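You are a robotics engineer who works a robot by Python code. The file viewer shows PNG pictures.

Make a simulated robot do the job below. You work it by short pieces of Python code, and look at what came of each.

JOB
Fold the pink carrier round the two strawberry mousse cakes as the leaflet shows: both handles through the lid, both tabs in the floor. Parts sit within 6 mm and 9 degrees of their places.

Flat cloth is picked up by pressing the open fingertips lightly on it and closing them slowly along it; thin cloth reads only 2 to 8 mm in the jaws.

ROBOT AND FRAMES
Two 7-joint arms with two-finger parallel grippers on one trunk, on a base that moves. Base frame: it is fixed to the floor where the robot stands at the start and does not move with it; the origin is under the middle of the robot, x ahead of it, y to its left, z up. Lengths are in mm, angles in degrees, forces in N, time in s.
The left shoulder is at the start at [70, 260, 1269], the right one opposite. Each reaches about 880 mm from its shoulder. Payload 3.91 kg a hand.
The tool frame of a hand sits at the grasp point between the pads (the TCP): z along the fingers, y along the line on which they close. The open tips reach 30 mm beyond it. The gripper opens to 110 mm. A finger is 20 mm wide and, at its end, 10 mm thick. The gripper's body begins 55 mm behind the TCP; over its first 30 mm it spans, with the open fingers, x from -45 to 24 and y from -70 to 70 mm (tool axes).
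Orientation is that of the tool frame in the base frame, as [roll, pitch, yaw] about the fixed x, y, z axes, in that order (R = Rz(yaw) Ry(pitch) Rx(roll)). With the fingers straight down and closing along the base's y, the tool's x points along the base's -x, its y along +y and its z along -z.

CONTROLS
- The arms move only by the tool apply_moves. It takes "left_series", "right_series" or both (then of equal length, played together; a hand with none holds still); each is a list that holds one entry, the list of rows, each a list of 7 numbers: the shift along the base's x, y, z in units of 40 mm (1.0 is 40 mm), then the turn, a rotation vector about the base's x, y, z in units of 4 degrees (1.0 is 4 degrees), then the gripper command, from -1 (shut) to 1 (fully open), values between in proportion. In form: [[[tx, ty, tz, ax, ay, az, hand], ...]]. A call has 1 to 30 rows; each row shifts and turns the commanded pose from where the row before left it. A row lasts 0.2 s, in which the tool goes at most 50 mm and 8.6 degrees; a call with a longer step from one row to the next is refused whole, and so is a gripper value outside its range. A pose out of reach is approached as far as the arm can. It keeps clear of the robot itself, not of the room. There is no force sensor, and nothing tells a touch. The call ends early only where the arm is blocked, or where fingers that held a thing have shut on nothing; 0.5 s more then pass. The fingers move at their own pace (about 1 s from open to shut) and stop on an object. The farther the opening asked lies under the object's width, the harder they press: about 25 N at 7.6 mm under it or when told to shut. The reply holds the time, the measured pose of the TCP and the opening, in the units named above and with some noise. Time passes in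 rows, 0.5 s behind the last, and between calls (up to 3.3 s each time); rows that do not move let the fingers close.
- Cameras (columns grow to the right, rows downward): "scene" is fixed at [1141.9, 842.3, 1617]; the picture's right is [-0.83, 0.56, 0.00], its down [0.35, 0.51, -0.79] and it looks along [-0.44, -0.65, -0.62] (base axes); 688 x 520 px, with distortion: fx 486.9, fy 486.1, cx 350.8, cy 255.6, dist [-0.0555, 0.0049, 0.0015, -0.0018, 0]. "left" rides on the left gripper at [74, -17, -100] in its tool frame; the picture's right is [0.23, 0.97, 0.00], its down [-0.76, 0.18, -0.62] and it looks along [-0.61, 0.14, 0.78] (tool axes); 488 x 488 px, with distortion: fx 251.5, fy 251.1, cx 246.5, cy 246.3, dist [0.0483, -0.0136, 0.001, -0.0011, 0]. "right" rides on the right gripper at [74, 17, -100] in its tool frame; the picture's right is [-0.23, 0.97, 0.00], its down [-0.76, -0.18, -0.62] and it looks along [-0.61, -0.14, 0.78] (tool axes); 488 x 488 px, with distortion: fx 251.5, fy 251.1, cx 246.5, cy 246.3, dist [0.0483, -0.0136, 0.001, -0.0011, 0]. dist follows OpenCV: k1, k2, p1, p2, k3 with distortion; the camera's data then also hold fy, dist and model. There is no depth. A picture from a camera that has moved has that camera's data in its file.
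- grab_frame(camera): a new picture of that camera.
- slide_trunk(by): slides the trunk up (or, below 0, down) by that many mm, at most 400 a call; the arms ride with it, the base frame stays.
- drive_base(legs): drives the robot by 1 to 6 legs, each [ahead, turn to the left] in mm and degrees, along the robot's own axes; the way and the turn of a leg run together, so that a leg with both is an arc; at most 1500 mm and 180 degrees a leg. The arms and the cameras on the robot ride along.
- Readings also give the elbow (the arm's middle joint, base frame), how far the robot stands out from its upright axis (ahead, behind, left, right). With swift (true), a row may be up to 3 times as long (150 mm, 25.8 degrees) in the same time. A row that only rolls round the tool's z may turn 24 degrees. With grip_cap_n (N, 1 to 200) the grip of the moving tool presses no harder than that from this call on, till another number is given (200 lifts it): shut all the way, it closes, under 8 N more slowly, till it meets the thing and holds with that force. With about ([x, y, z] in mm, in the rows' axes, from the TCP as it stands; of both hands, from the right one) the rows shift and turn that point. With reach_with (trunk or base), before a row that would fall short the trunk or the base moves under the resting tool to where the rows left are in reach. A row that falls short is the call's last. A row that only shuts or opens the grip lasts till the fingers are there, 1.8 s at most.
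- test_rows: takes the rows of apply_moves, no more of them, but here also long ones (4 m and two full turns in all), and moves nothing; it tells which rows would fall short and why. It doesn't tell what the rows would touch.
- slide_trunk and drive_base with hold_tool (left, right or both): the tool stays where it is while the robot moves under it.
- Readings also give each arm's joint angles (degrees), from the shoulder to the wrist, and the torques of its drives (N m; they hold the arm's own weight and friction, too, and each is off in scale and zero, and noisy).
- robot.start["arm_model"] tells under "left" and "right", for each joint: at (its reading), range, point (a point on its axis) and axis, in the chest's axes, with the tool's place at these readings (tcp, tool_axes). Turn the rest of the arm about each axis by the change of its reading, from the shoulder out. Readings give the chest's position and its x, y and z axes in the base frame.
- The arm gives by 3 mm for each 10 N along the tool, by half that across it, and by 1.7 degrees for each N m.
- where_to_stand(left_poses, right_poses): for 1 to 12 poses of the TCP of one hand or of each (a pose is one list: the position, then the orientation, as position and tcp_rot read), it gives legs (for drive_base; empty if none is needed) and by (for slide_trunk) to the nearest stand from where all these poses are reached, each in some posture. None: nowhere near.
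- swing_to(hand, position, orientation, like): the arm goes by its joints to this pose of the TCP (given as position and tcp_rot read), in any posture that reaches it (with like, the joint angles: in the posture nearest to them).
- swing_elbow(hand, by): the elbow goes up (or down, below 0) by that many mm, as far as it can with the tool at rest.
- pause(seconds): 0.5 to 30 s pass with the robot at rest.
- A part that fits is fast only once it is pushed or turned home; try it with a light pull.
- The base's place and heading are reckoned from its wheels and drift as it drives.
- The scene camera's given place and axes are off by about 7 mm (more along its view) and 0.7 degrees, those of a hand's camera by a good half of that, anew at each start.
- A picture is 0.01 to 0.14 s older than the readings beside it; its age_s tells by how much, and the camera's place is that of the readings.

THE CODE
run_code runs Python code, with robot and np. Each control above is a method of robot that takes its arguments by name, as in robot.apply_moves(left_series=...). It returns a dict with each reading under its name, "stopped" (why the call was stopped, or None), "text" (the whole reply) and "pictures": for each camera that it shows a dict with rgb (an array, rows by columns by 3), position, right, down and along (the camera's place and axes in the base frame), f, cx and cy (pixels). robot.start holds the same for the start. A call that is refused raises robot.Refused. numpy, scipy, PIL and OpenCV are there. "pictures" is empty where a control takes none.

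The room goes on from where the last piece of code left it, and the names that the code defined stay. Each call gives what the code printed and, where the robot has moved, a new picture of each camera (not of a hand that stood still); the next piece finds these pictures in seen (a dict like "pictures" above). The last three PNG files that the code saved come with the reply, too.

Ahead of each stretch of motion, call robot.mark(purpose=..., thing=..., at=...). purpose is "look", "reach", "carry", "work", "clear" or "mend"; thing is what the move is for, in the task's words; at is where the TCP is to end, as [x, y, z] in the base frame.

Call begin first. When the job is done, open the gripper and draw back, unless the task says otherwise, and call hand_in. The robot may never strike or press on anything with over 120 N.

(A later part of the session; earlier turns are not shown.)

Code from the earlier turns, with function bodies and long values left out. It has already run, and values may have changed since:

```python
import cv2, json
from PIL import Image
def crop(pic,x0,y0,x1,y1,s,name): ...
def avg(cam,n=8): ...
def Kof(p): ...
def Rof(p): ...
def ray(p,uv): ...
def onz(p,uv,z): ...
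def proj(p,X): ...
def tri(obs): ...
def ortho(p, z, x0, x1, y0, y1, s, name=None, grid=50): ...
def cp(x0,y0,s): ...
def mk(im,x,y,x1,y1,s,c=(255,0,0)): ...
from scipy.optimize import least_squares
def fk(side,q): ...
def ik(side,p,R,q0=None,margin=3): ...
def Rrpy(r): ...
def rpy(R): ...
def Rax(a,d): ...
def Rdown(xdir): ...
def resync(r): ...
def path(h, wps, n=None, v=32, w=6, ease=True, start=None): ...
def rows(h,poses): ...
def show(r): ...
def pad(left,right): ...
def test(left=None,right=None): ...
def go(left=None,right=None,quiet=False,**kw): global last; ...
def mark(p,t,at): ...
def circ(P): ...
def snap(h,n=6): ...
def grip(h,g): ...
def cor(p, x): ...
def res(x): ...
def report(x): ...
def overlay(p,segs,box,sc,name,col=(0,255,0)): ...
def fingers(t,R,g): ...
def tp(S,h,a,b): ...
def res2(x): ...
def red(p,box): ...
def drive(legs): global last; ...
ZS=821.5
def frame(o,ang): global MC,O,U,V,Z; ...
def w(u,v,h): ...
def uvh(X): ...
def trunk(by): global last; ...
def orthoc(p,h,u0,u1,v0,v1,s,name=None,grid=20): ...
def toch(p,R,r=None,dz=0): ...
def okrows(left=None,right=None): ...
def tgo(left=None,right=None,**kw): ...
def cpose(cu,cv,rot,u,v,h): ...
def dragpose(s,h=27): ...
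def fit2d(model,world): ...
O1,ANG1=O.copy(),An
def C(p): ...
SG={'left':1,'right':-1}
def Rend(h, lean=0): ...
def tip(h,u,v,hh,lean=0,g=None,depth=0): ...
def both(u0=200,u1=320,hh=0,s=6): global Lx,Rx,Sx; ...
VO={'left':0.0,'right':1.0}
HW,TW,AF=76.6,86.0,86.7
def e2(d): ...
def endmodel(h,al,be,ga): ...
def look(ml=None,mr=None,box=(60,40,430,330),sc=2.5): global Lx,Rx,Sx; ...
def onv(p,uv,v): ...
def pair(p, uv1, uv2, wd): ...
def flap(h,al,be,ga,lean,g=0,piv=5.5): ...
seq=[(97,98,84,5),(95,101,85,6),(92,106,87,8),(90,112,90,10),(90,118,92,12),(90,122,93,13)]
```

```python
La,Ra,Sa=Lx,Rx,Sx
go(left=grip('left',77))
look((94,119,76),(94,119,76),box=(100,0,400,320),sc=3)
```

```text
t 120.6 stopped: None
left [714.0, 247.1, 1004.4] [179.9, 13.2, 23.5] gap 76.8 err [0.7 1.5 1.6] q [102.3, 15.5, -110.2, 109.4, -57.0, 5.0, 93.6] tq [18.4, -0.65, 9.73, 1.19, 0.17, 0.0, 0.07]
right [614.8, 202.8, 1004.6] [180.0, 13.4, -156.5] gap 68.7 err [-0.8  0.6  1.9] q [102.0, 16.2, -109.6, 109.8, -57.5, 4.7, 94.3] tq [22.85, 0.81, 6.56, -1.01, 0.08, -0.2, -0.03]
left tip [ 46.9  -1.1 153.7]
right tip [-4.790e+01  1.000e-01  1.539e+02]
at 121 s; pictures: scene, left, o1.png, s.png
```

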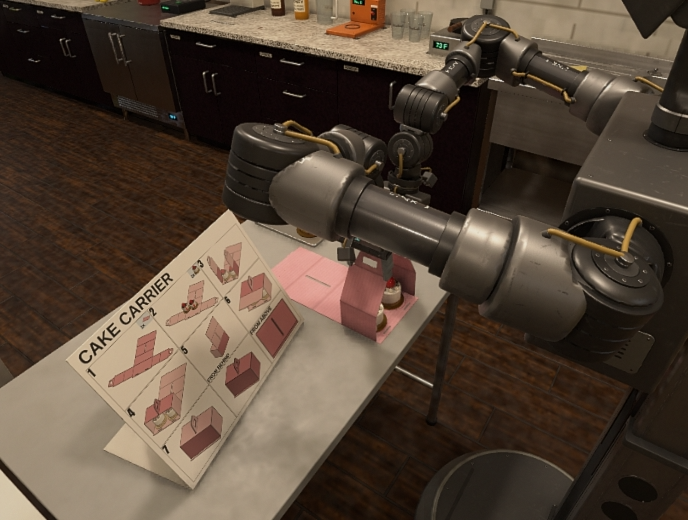

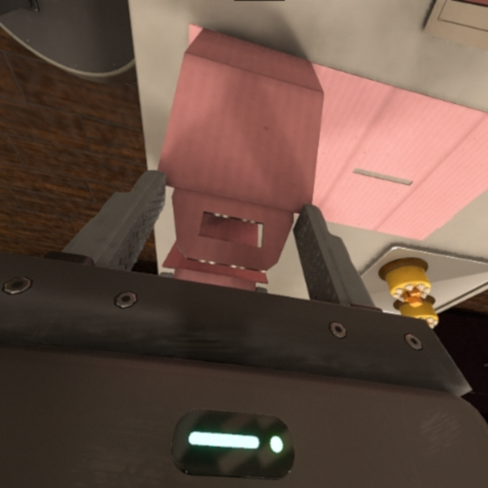

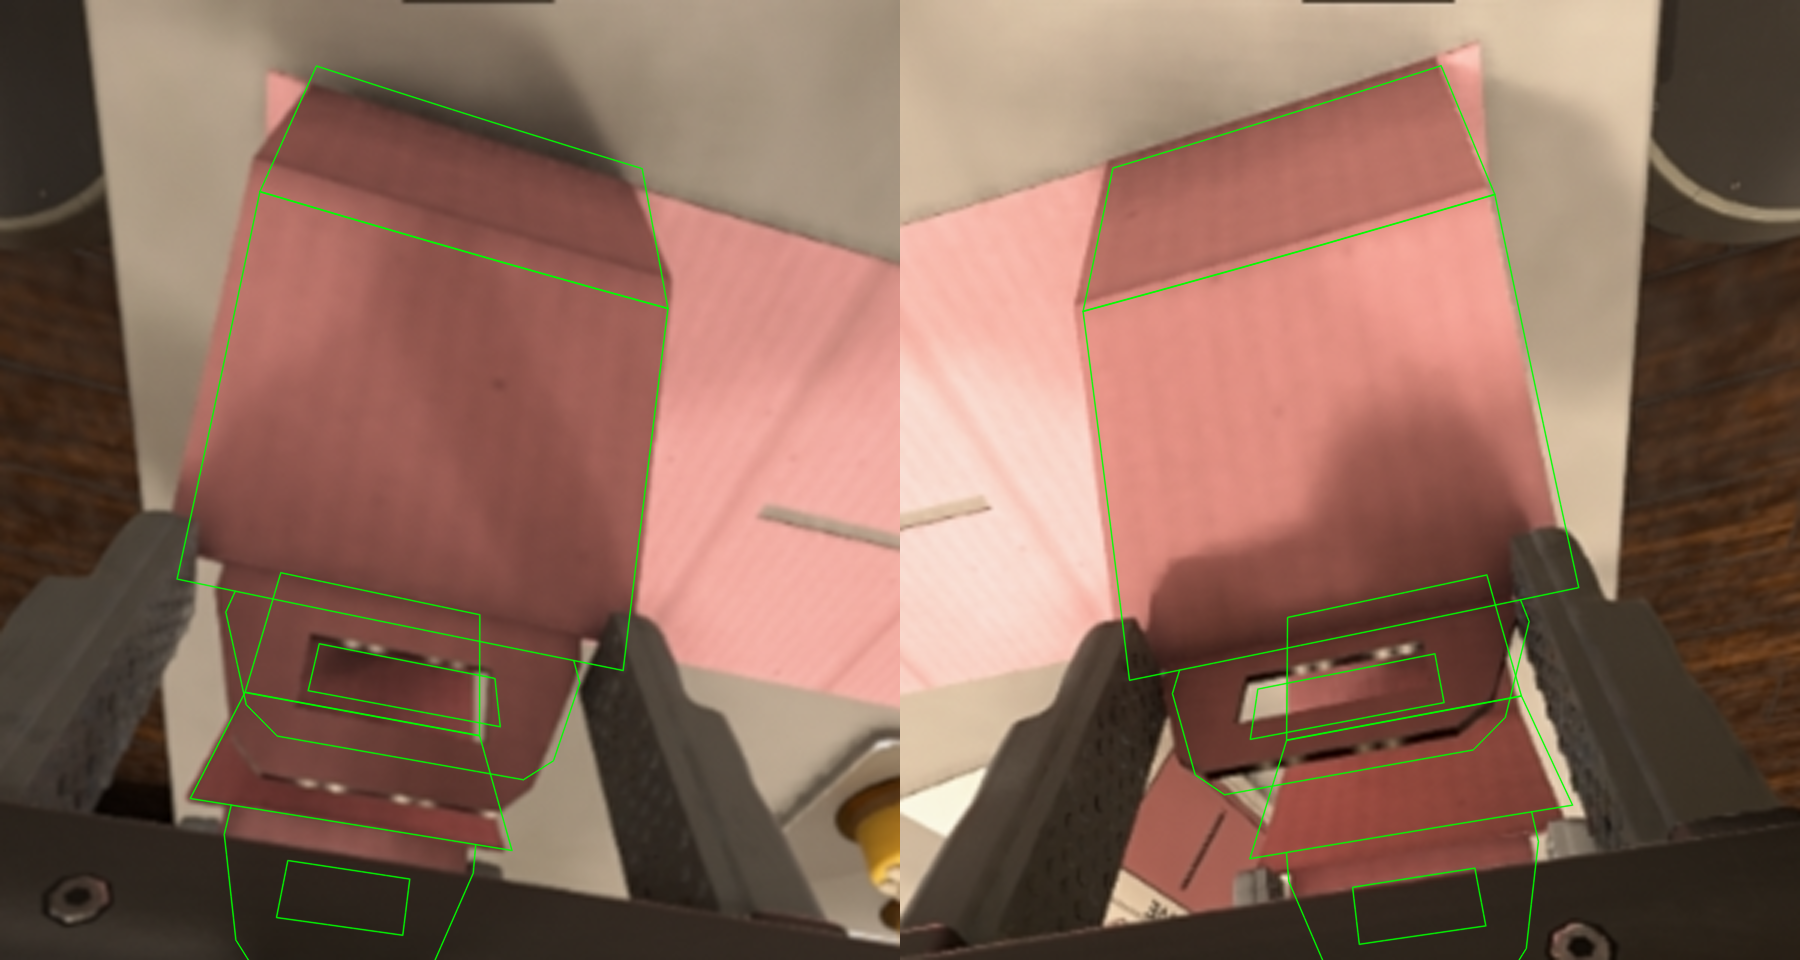

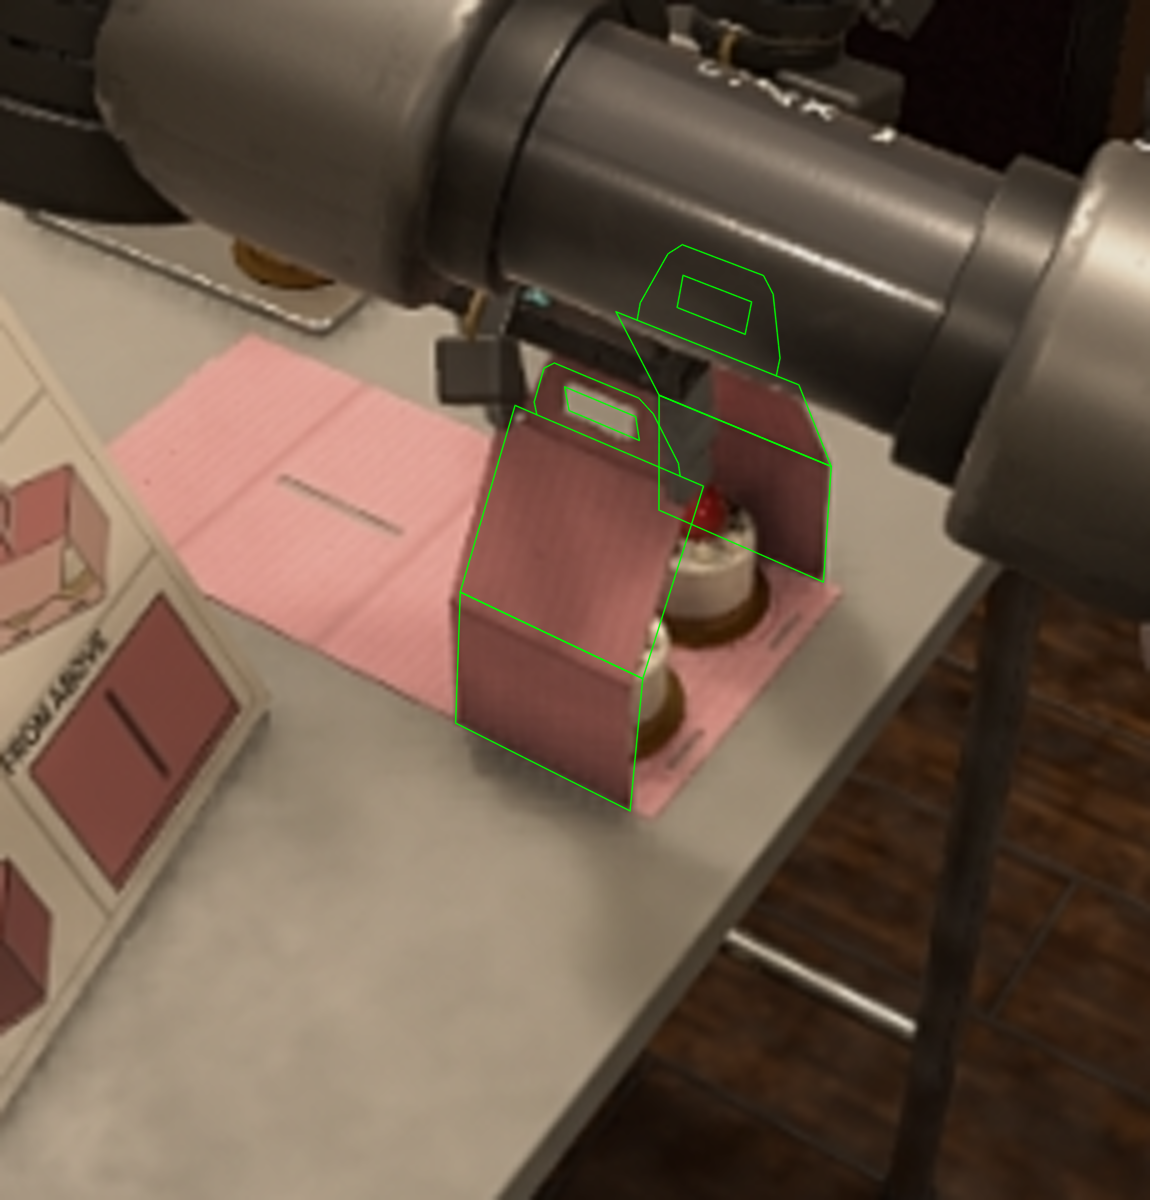

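```python
def gridcrop(p,box,sc,step=20,gamma=0.75):
    x0,y0,x1,y1=box
    im=cv2.resize(np.ascontiguousarray((255*(p['rgb'][y0:y1,x0:x1]/255.)**gamma).astype(np.uint8)),None,fx=sc,fy=sc,interpolation=cv2.INTER_CUBIC);return im
Image.fromarray(np.hstack([gridcrop(La,(140,10,340,300),4.5),gridcrop(Lx,(140,10,340,300),4.5)])).save('o1.png')
Image.fromarray(np.hstack([gridcrop(Ra,(140,0,340,300),4.5),gridcrop(Rx,(140,0,340,300),4.5)])).save('o2.png')
Image.fromarray(np.hstack([gridcrop(Sa,(330,240,430,350),9),gridcrop(Sx,(330,240,430,350),9)])).save('o3.png')
```

```text
at 121 s; pictures: o1.png, o2.png, o3.png
```

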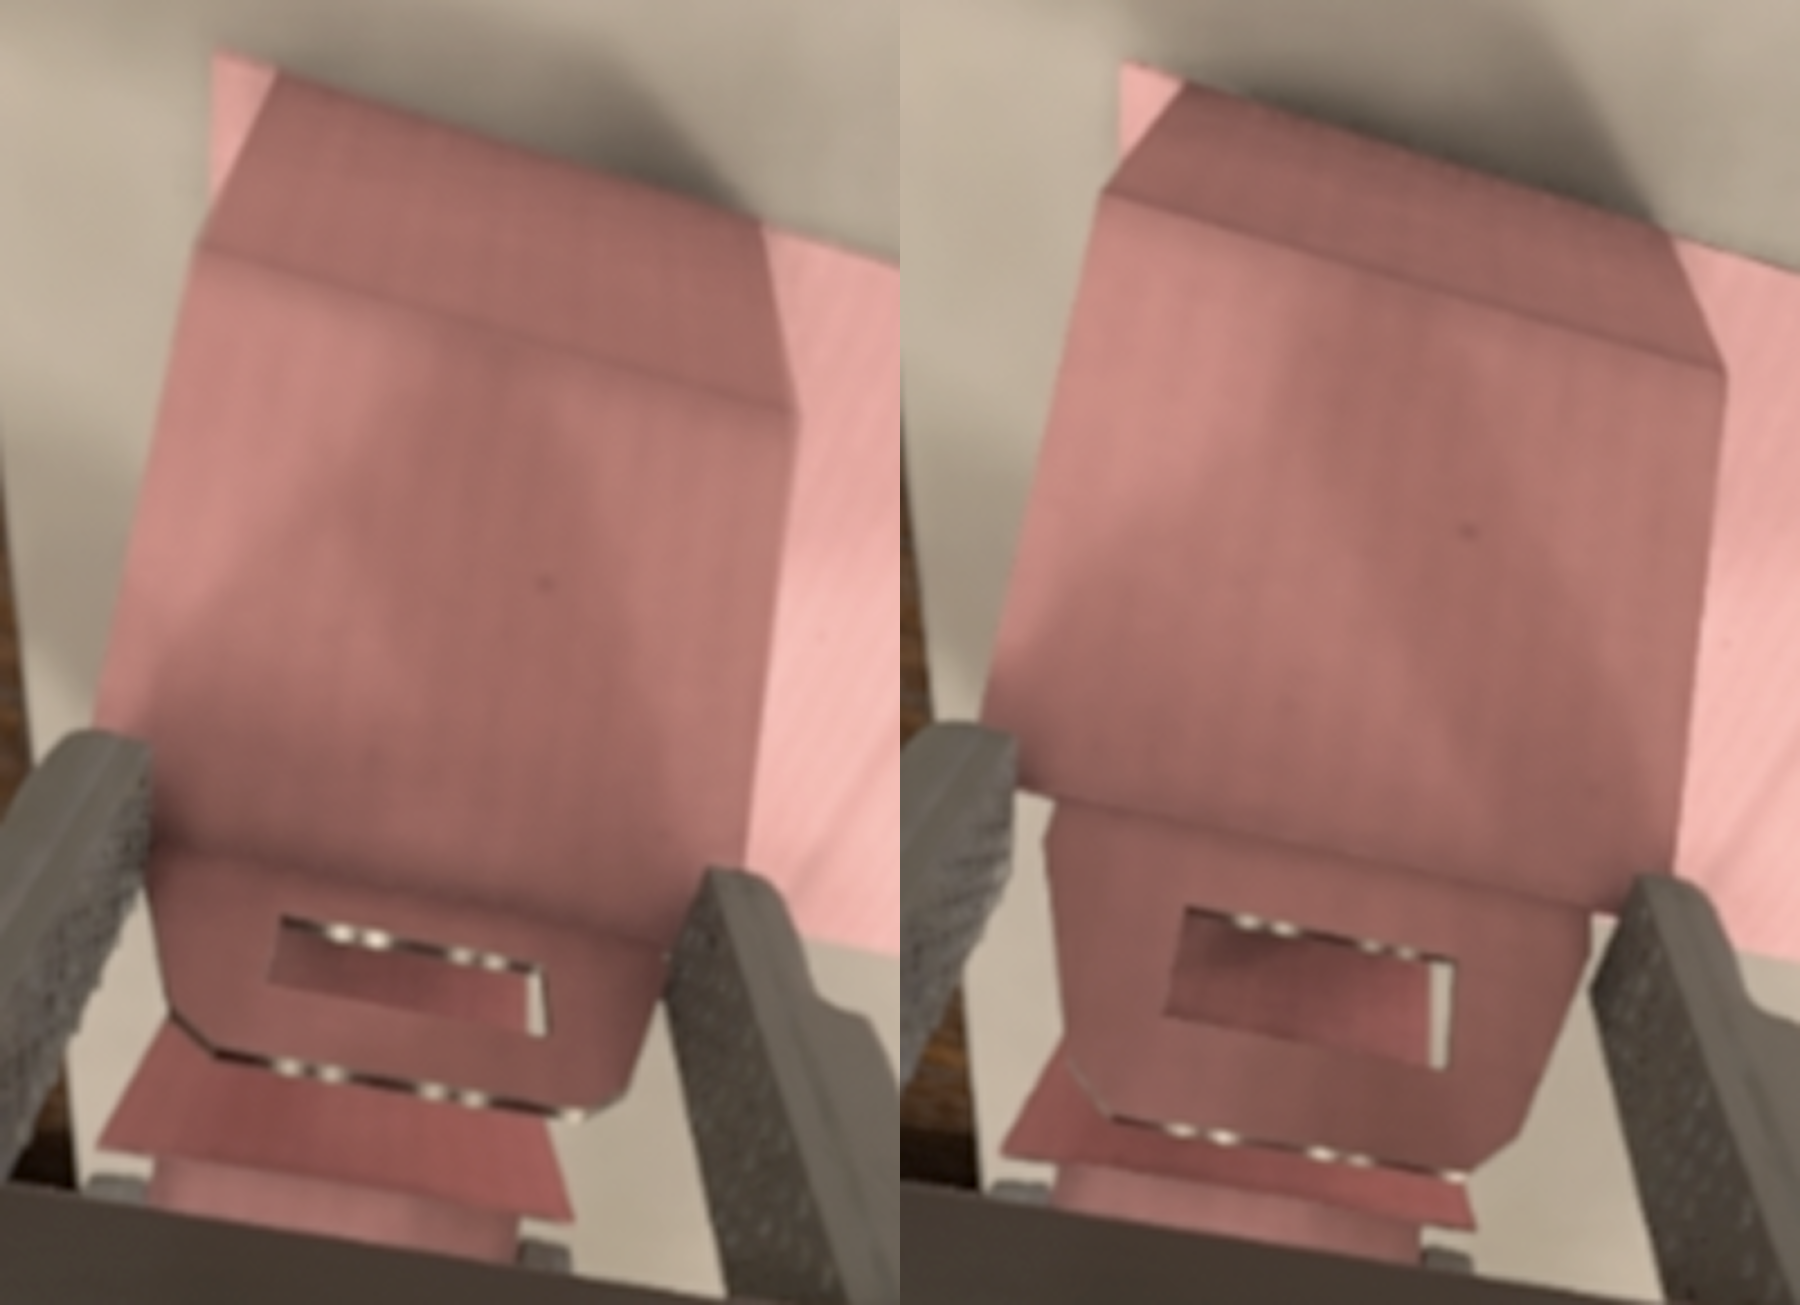

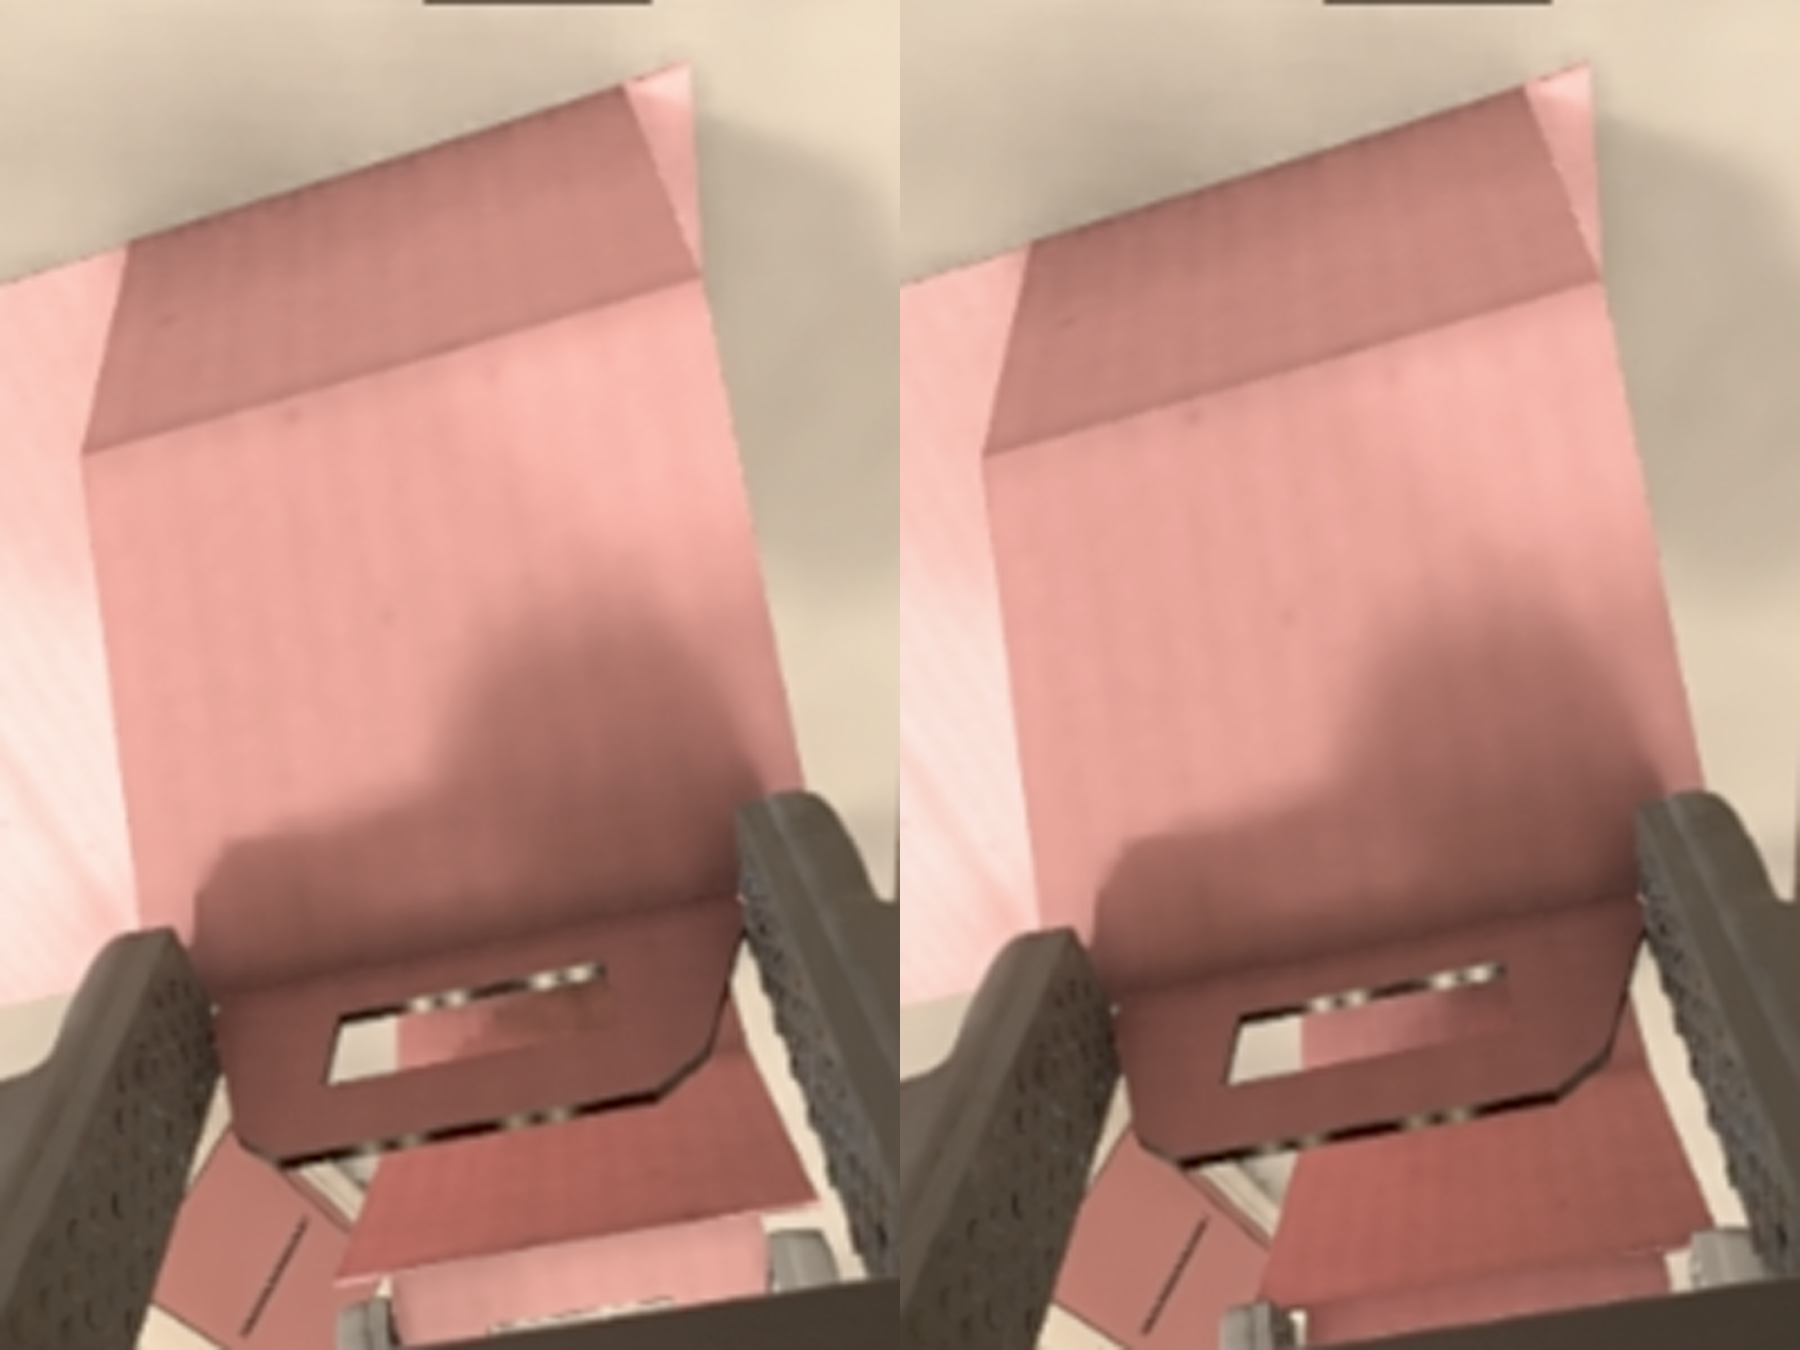

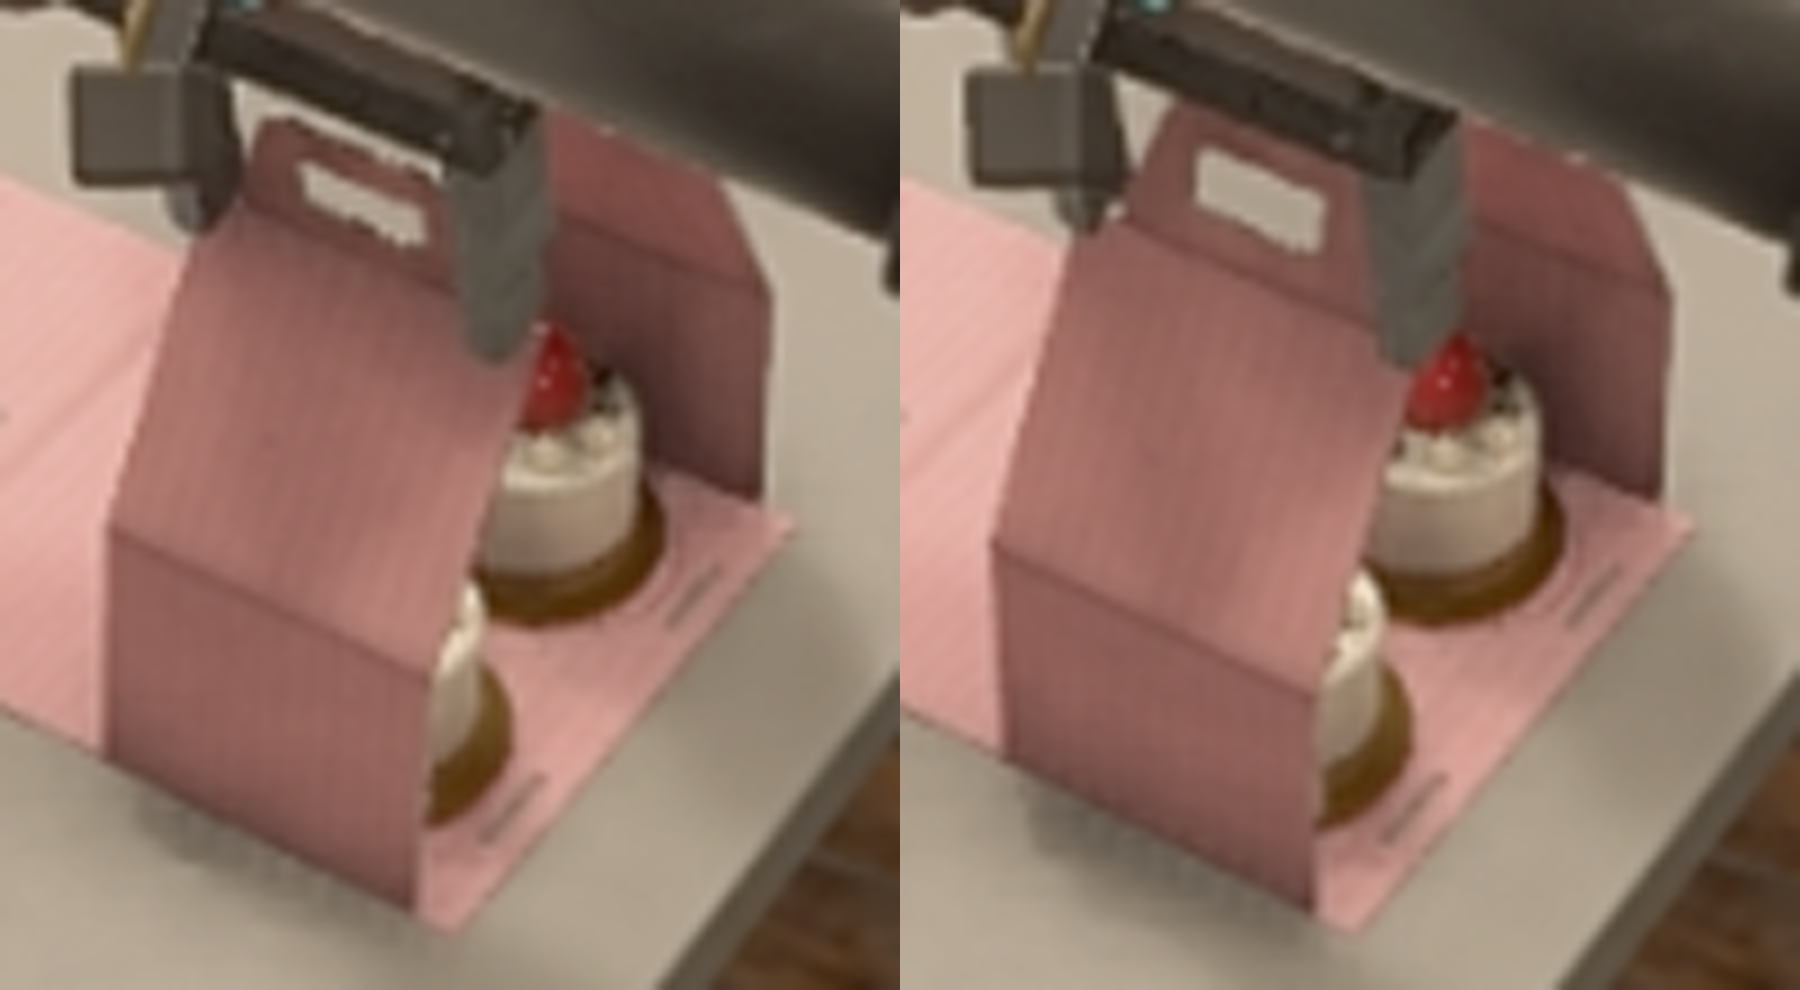

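```python
def chain(p,c,prs,off=0):
    out=[]
    for (a,b,wd) in prs: out.append(pair(C(p),c(a[0]-off,a[1]),c(b[0]-off,b[1]),wd))
    out=np.array(out);s=np.sign(out[0,0]);d=np.diff(out,axis=0)
    print(out.round(1).tolist(),'ang',np.degrees(np.arctan2(d[:,2],s*d[:,0])).round(1),'len',np.hypot(d[:,0],d[:,2]).round(1));return out
ca=cp(140,10,4.5);cb=cp(140,0,4.5)
chain(La,ca,[((279,70),(761,224),92),((197,241),(800,418),92),((150,838),(662,945),70),((216,1052),(584,1117),40)])
chain(Lx,ca,[((1186,81),(1671,234),92),((1104,187),(1728,378),92),((1055,798),(1591,911),70),((1113,1118),(1466,1177),40)],900)
chain(Ra,cb,[((623,86),(129,241),92),((702,276),(81,454),92),((738,896),(215,1000),70),((660,1098),(280,1167),40)])
def fitend(h,obs,u0=None):
    # obs: (picture, pixel, joint index 0..3, v)
    s=SG[h]
    def f(x):
        P=[np.array([x[0],0.])]
        for L,a in zip((HW,TW,42.),x[2:5]):P.append(P[-1]+L*e2(a))
        r=[proj(C(p),w(s*P[j][0],v+(x[1] if p.get('hand')==h else x[5]),P[j][1]))[0]-uv for p,uv,j,v in obs]
        return np.r_[np.concatenate(r),0.01*x[5],0 if u0 is None else (x[0]-u0)]
    r=least_squares(f,[87,0,90,140,90,0]);x=r.x;K=np.array([x[0],0])+HW*e2(x[2])+TW*e2(x[3])
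    print(h,'u0 %.1f v %.1f al %.1f be %.1f ga %.1f'%tuple(x[:5]),'crease',K.round(1),'rms %.2f'%np.sqrt(np.mean(r.fun**2)));return x
def O4(p,c,prs,off=0): return [(p,np.array(c(q[0]-off,q[1])),j,sg*wd/2) for j,(a,b,wd) in enumerate(prs) for q,sg in((a,-1),(b,1)) if q is not None]
cS=cp(330,240,9)
fitend('left',O4(La,ca,[((279,70),(761,224),92),((197,241),(800,418),92),((150,838),(662,945),70),((216,1052),(584,1117),40)])+O4(Sa,cS,[((418,913),(104,755),92),((433,674),(108,522),92)]))
fitend('left',O4(Lx,ca,[((1186,81),(1671,234),92),((1104,187),(1728,378),92),((1055,798),(1591,911),70),((1113,1118),(1466,1177),40)],900)+O4(Sx,cS,[((1317,914),(1003,756),92),((1318,695),(993,541),92)],900))
fitend('right',O4(Ra,cb,[((623,86),(129,241),92),((702,276),(81,454),92),((738,896),(215,1000),70),((660,1098),(280,1167),40)])+O4(Sa,cS,[((762,501),None,92),((772,300),None,92)]));
```

```text
[[83.9, -0.5, -1.4], [80.4, -0.4, 73.4], [40.4, -1.3, 152.2], [49.7, -0.9, 191.3]] ang [ 92.7 116.9  76.7] len [74.9 88.3 40.2]
[[83.0, -0.8, 2.0], [86.5, -1.2, 75.1], [48.0, -1.8, 153.6], [40.4, -1.6, 193.8]] ang [ 87.3 116.1 100.8] len [73.2 87.5 40.9]
[[-88.8, 0.2, 0.7], [-83.4, 0.1, 77.3], [-42.8, 0.6, 154.7], [-53.7, 0.2, 192.8]] ang [ 94.  117.7  74. ] len [76.8 87.4 39.6]
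left u0 84.2 v -0.9 al 92.1 be 118.8 ga 74.6 crease [ 39.9 151.9] rms 0.53
left u0 82.7 v -1.5 al 86.7 be 117.4 ga 98.6 crease [ 47.4 152.8] rms 0.51
right u0 88.6 v 0.4 al 94.4 be 119.1 ga 74.0 crease [ 41.  151.5] rms 0.77
at 121 s; pictures: none, as the robot has not moved
```

```python
frame(w(-2.3,0,0),ANG1)
mark('reach','left carrier handle',tip('left',134,-0.5,166,25)[0])
tgo(left=path('left',[tip('left',62,-0.5,165,14,80),tip('left',95,-0.5,172,19,80),tip('left',130,-0.5,168,25,80)],v=20))
Lx=snap('left');Sx=snap('scene');Rx=snap('right')
Image.fromarray(gridcrop(Lx,(120,60,360,310),4.5)).save('o1.png');Image.fromarray(gridcrop(Sx,(310,240,430,350),9)).save('o3.png')
```

```text
t 122.2 stopped: None
left [795.1, 281.9, 1015.7] [179.9, 25.2, 23.6] gap 79.8 err [ 1.4  1.  -1. ] q [101.0, 37.0, -110.0, 116.8, -49.3, 6.7, 79.9] tq [18.2, -1.22, 10.89, 0.81, 0.82, -0.04, 0.02]
right [614.9, 202.7, 1004.5] [179.9, 13.4, -156.5] gap 68.7 err [-0.7  0.5  1.8] q [102.0, 16.2, -109.6, 109.8, -57.5, 4.8, 94.3] tq [23.47, 1.36, 6.51, -0.79, 0.09, -0.32, 0.01]
at 122 s; pictures: scene, left, o1.png, o3.png
```

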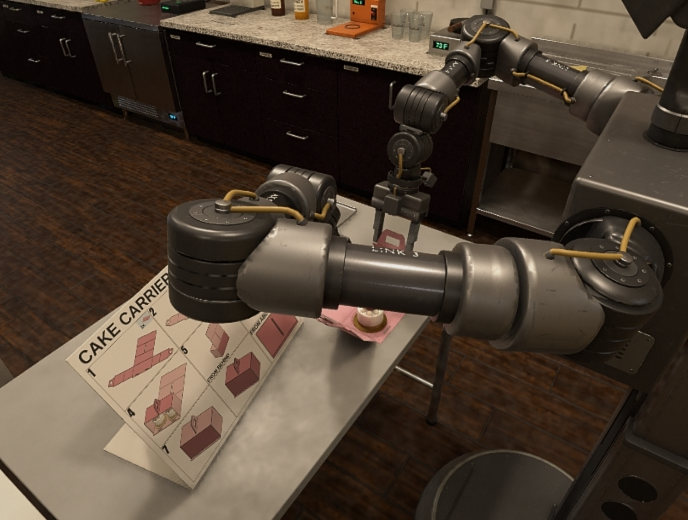

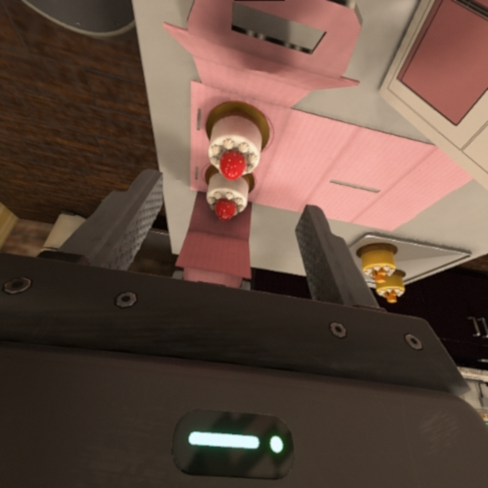

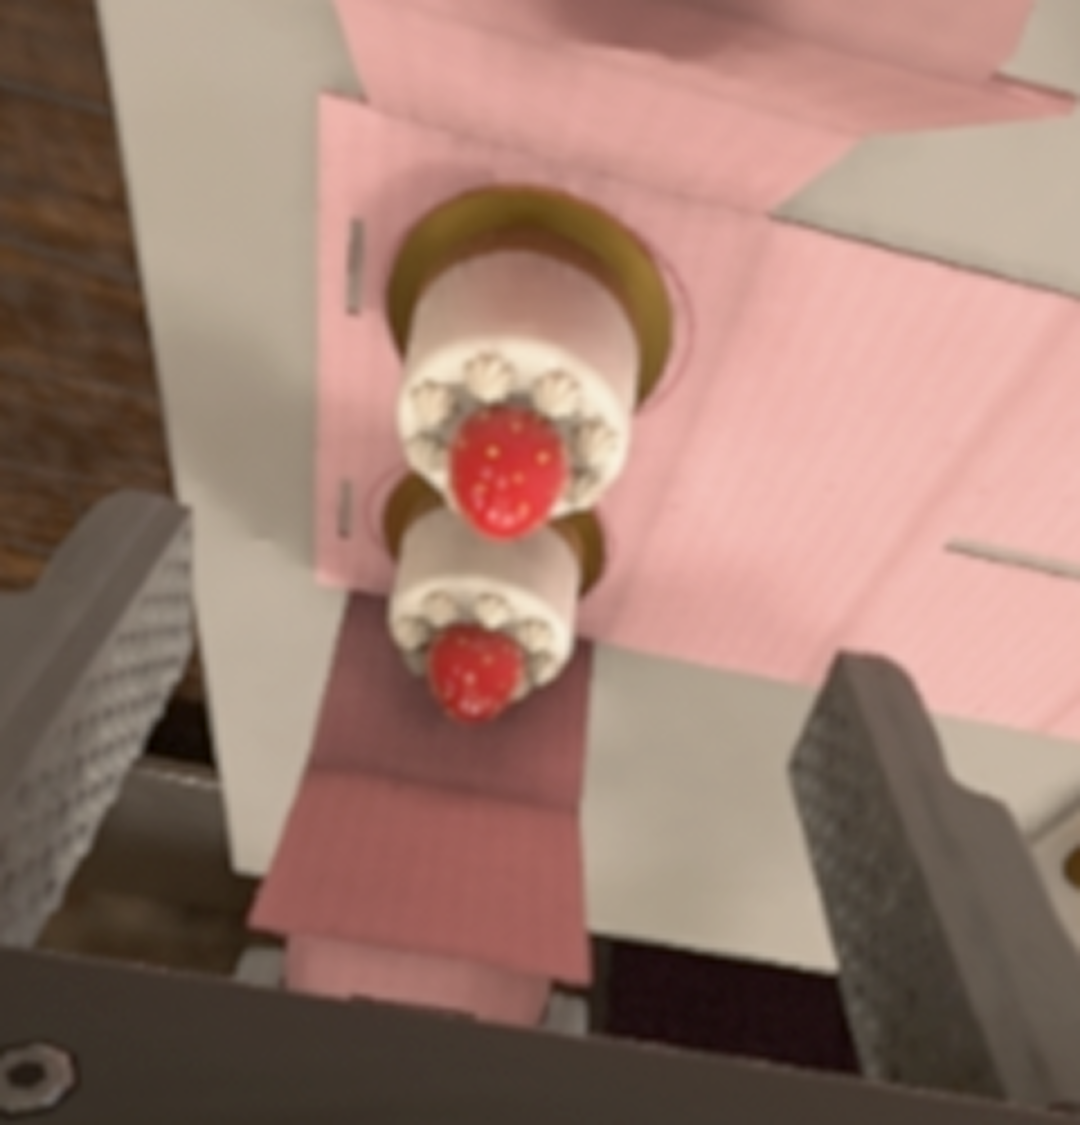

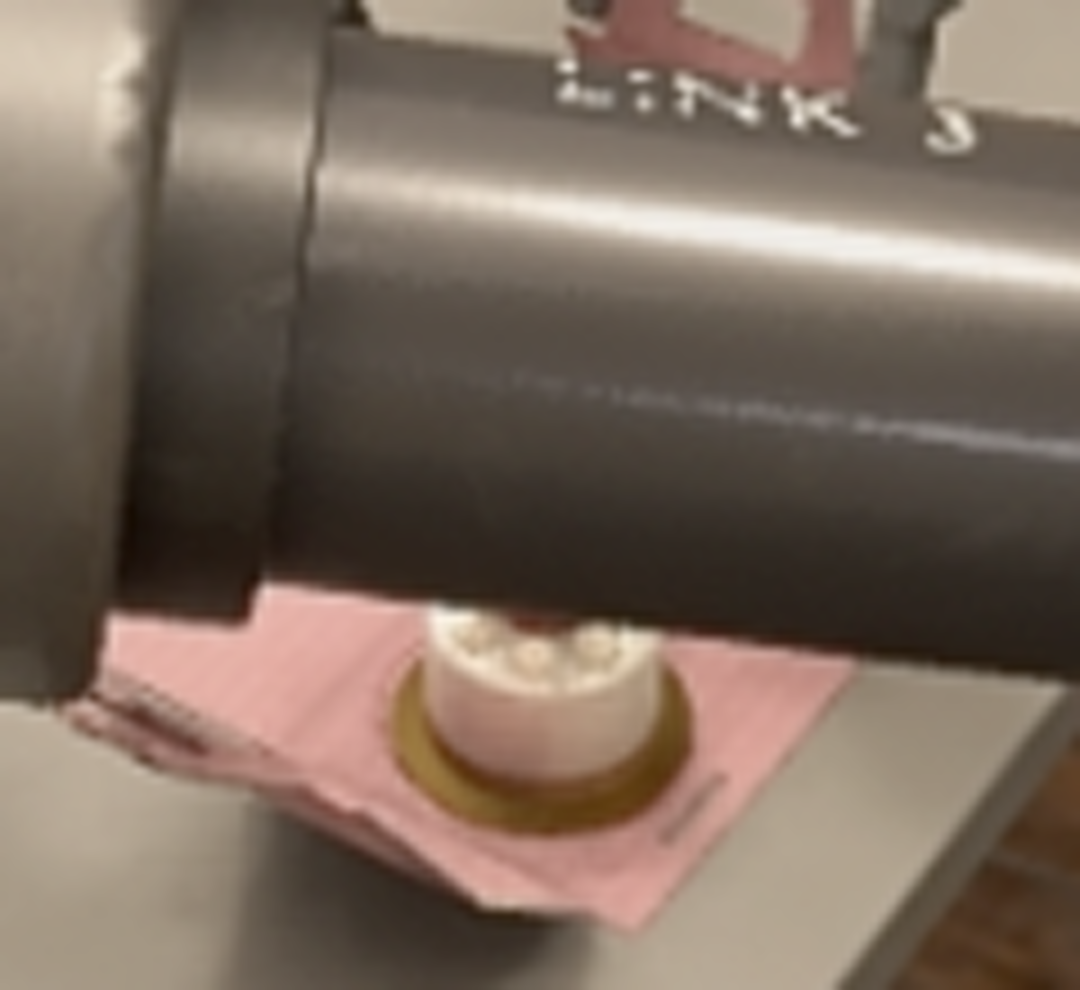

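```python
cc=cp(120,60,4.5);cT=cp(310,240,9)
ob=O4(Lx,cc,[((368,103),(770,214),92),(None,(865,134),92),(None,(1076,101),92)])+[(Lx,np.array([164.5,23.5]),2,-46)]+O4(Sx,cT,[((595,916),None,92),((482,907),None,92),((375,810),None,92)])
xl=fitend('left',ob)
overlay(C(Lx),endmodel('left',*xl[2:5])+endmodel('right',94.4,119,74),(120,0,400,310),4,'o1.png')
orthoc(C(Lx),1.5,-100,100,-70,70,6,'o2.png')
for uv in[(509,472),(476,672)]: print(onv(C(Lx),cc(*uv),0).round(1),uvh(onz(C(Lx),cc(*uv),877)).round(1))
print(uvh(onz(C(Lx),cc(505,541),ZS+70)),uvh(onz(C(Lx),cc(505,541),ZS+66)))
```

```text
left u0 91.0 v 1.6 al 51.3 be 255.3 ga -7.8 crease [117.2 -23.4] rms 19.05
[17.3 -0.  29.4] [44.5 -1.3 55.5]
[10.2 -0.  90.6] [-41.5   2.4  55.5]
[37.04596841  0.66787246 70.        ] [32.38414005  0.92933284 66.        ]
at 122 s; pictures: o1.png, o2.png
```

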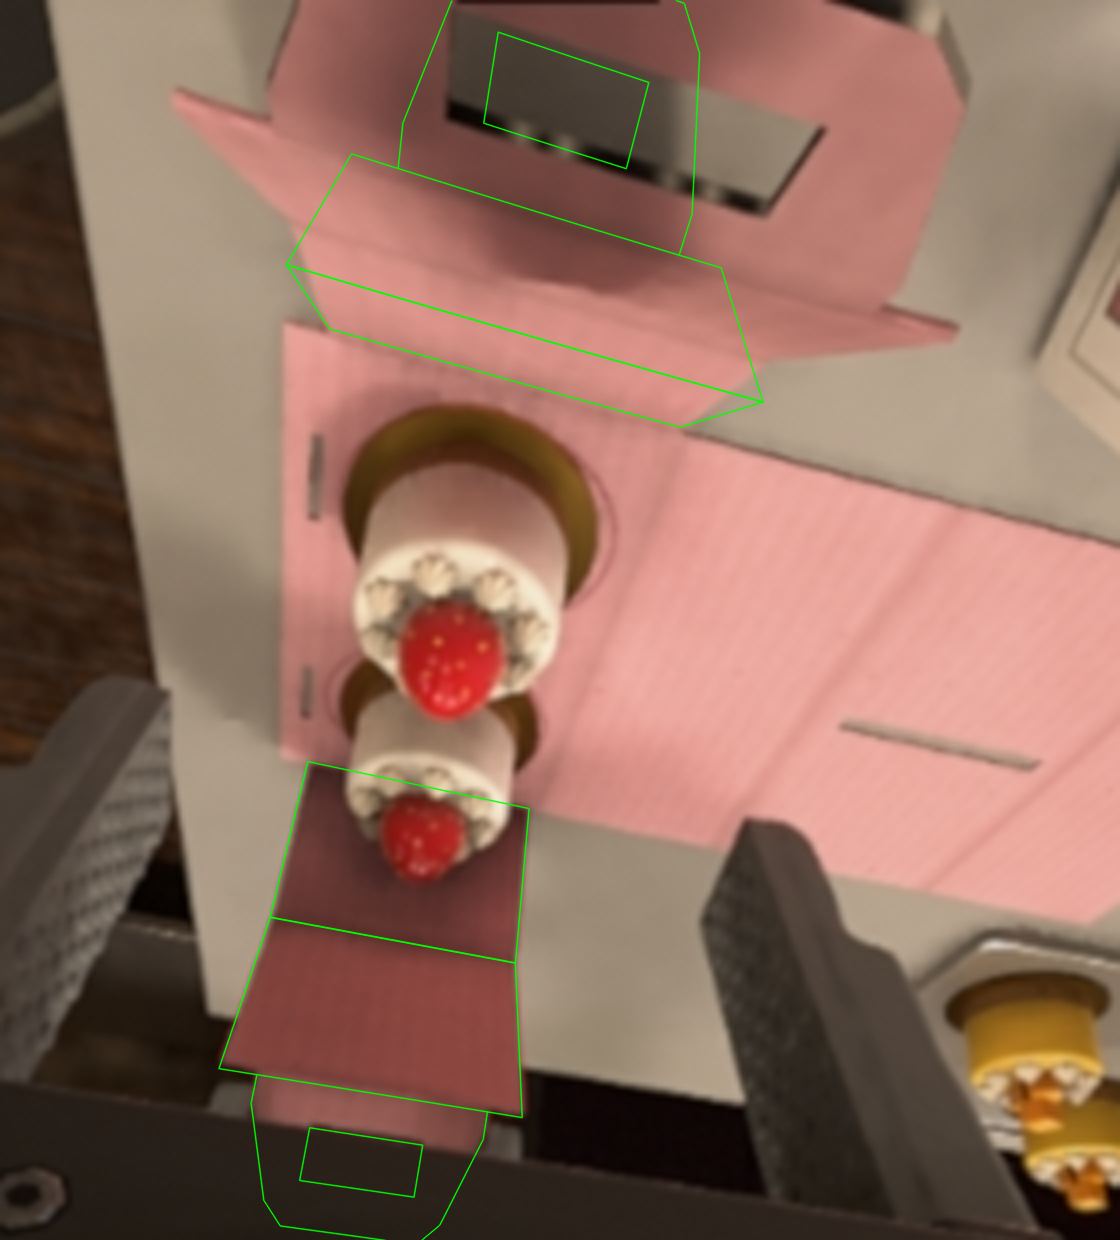

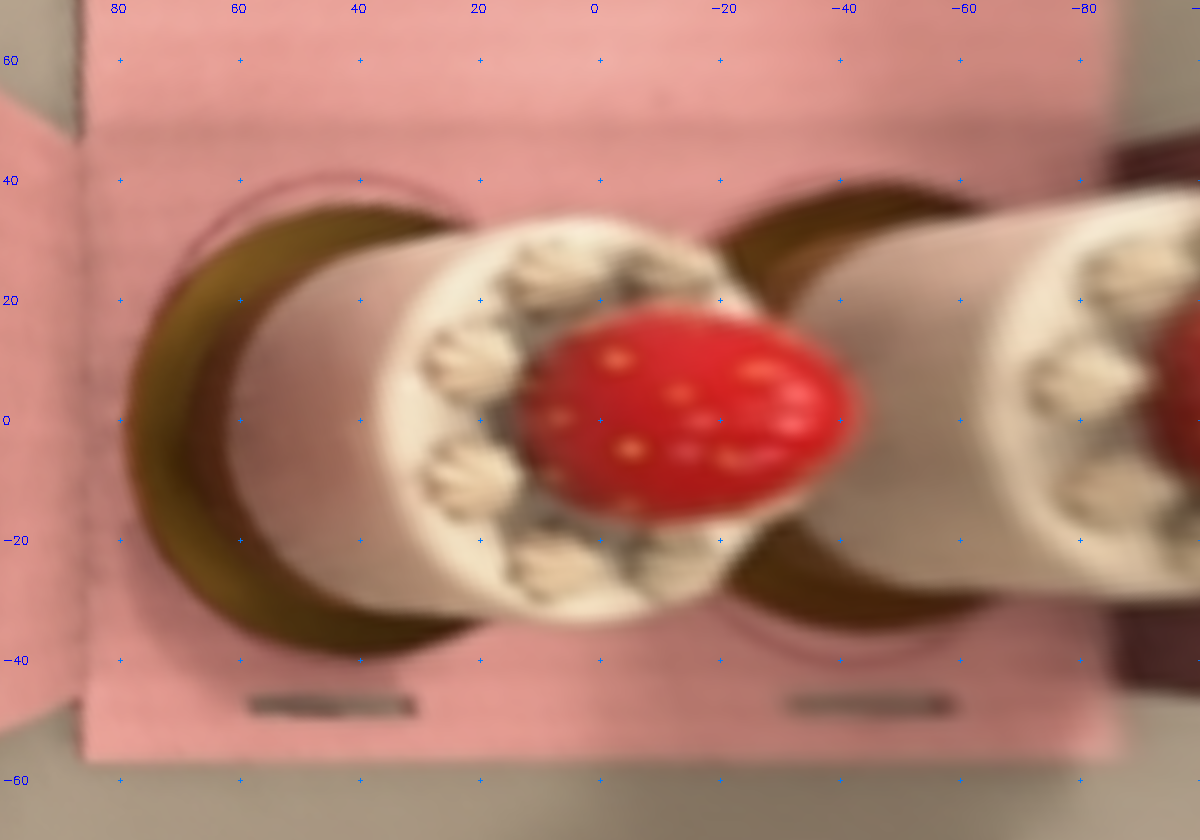

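```python
cd=cp(120,0,4)
o=chain(Lx,cd,[((328,331),(684,430),92),((293,218),(768,359),92),((174,90),(958,330),92),((447,103),(771,201),34),((455,5),(823,127),34)])
overlay(C(Lx),endmodel('left',43,55,34),(120,0,400,200),4,'o1.png');overlay(C(Sx),endmodel('left',43,55,34),(300,280,430,360),8,'s.png');
```

```text
[[88.8, 0.4, 4.2], [137.8, -0.3, 51.6], [187.3, -0.5, 123.9], [197.6, -0.6, 132.2], [207.9, -0.6, 140.5]] ang [44.1 55.6 38.8 38.8] len [68.2 87.5 13.2 13.2]
at 122 s; pictures: o1.png, s.png
```

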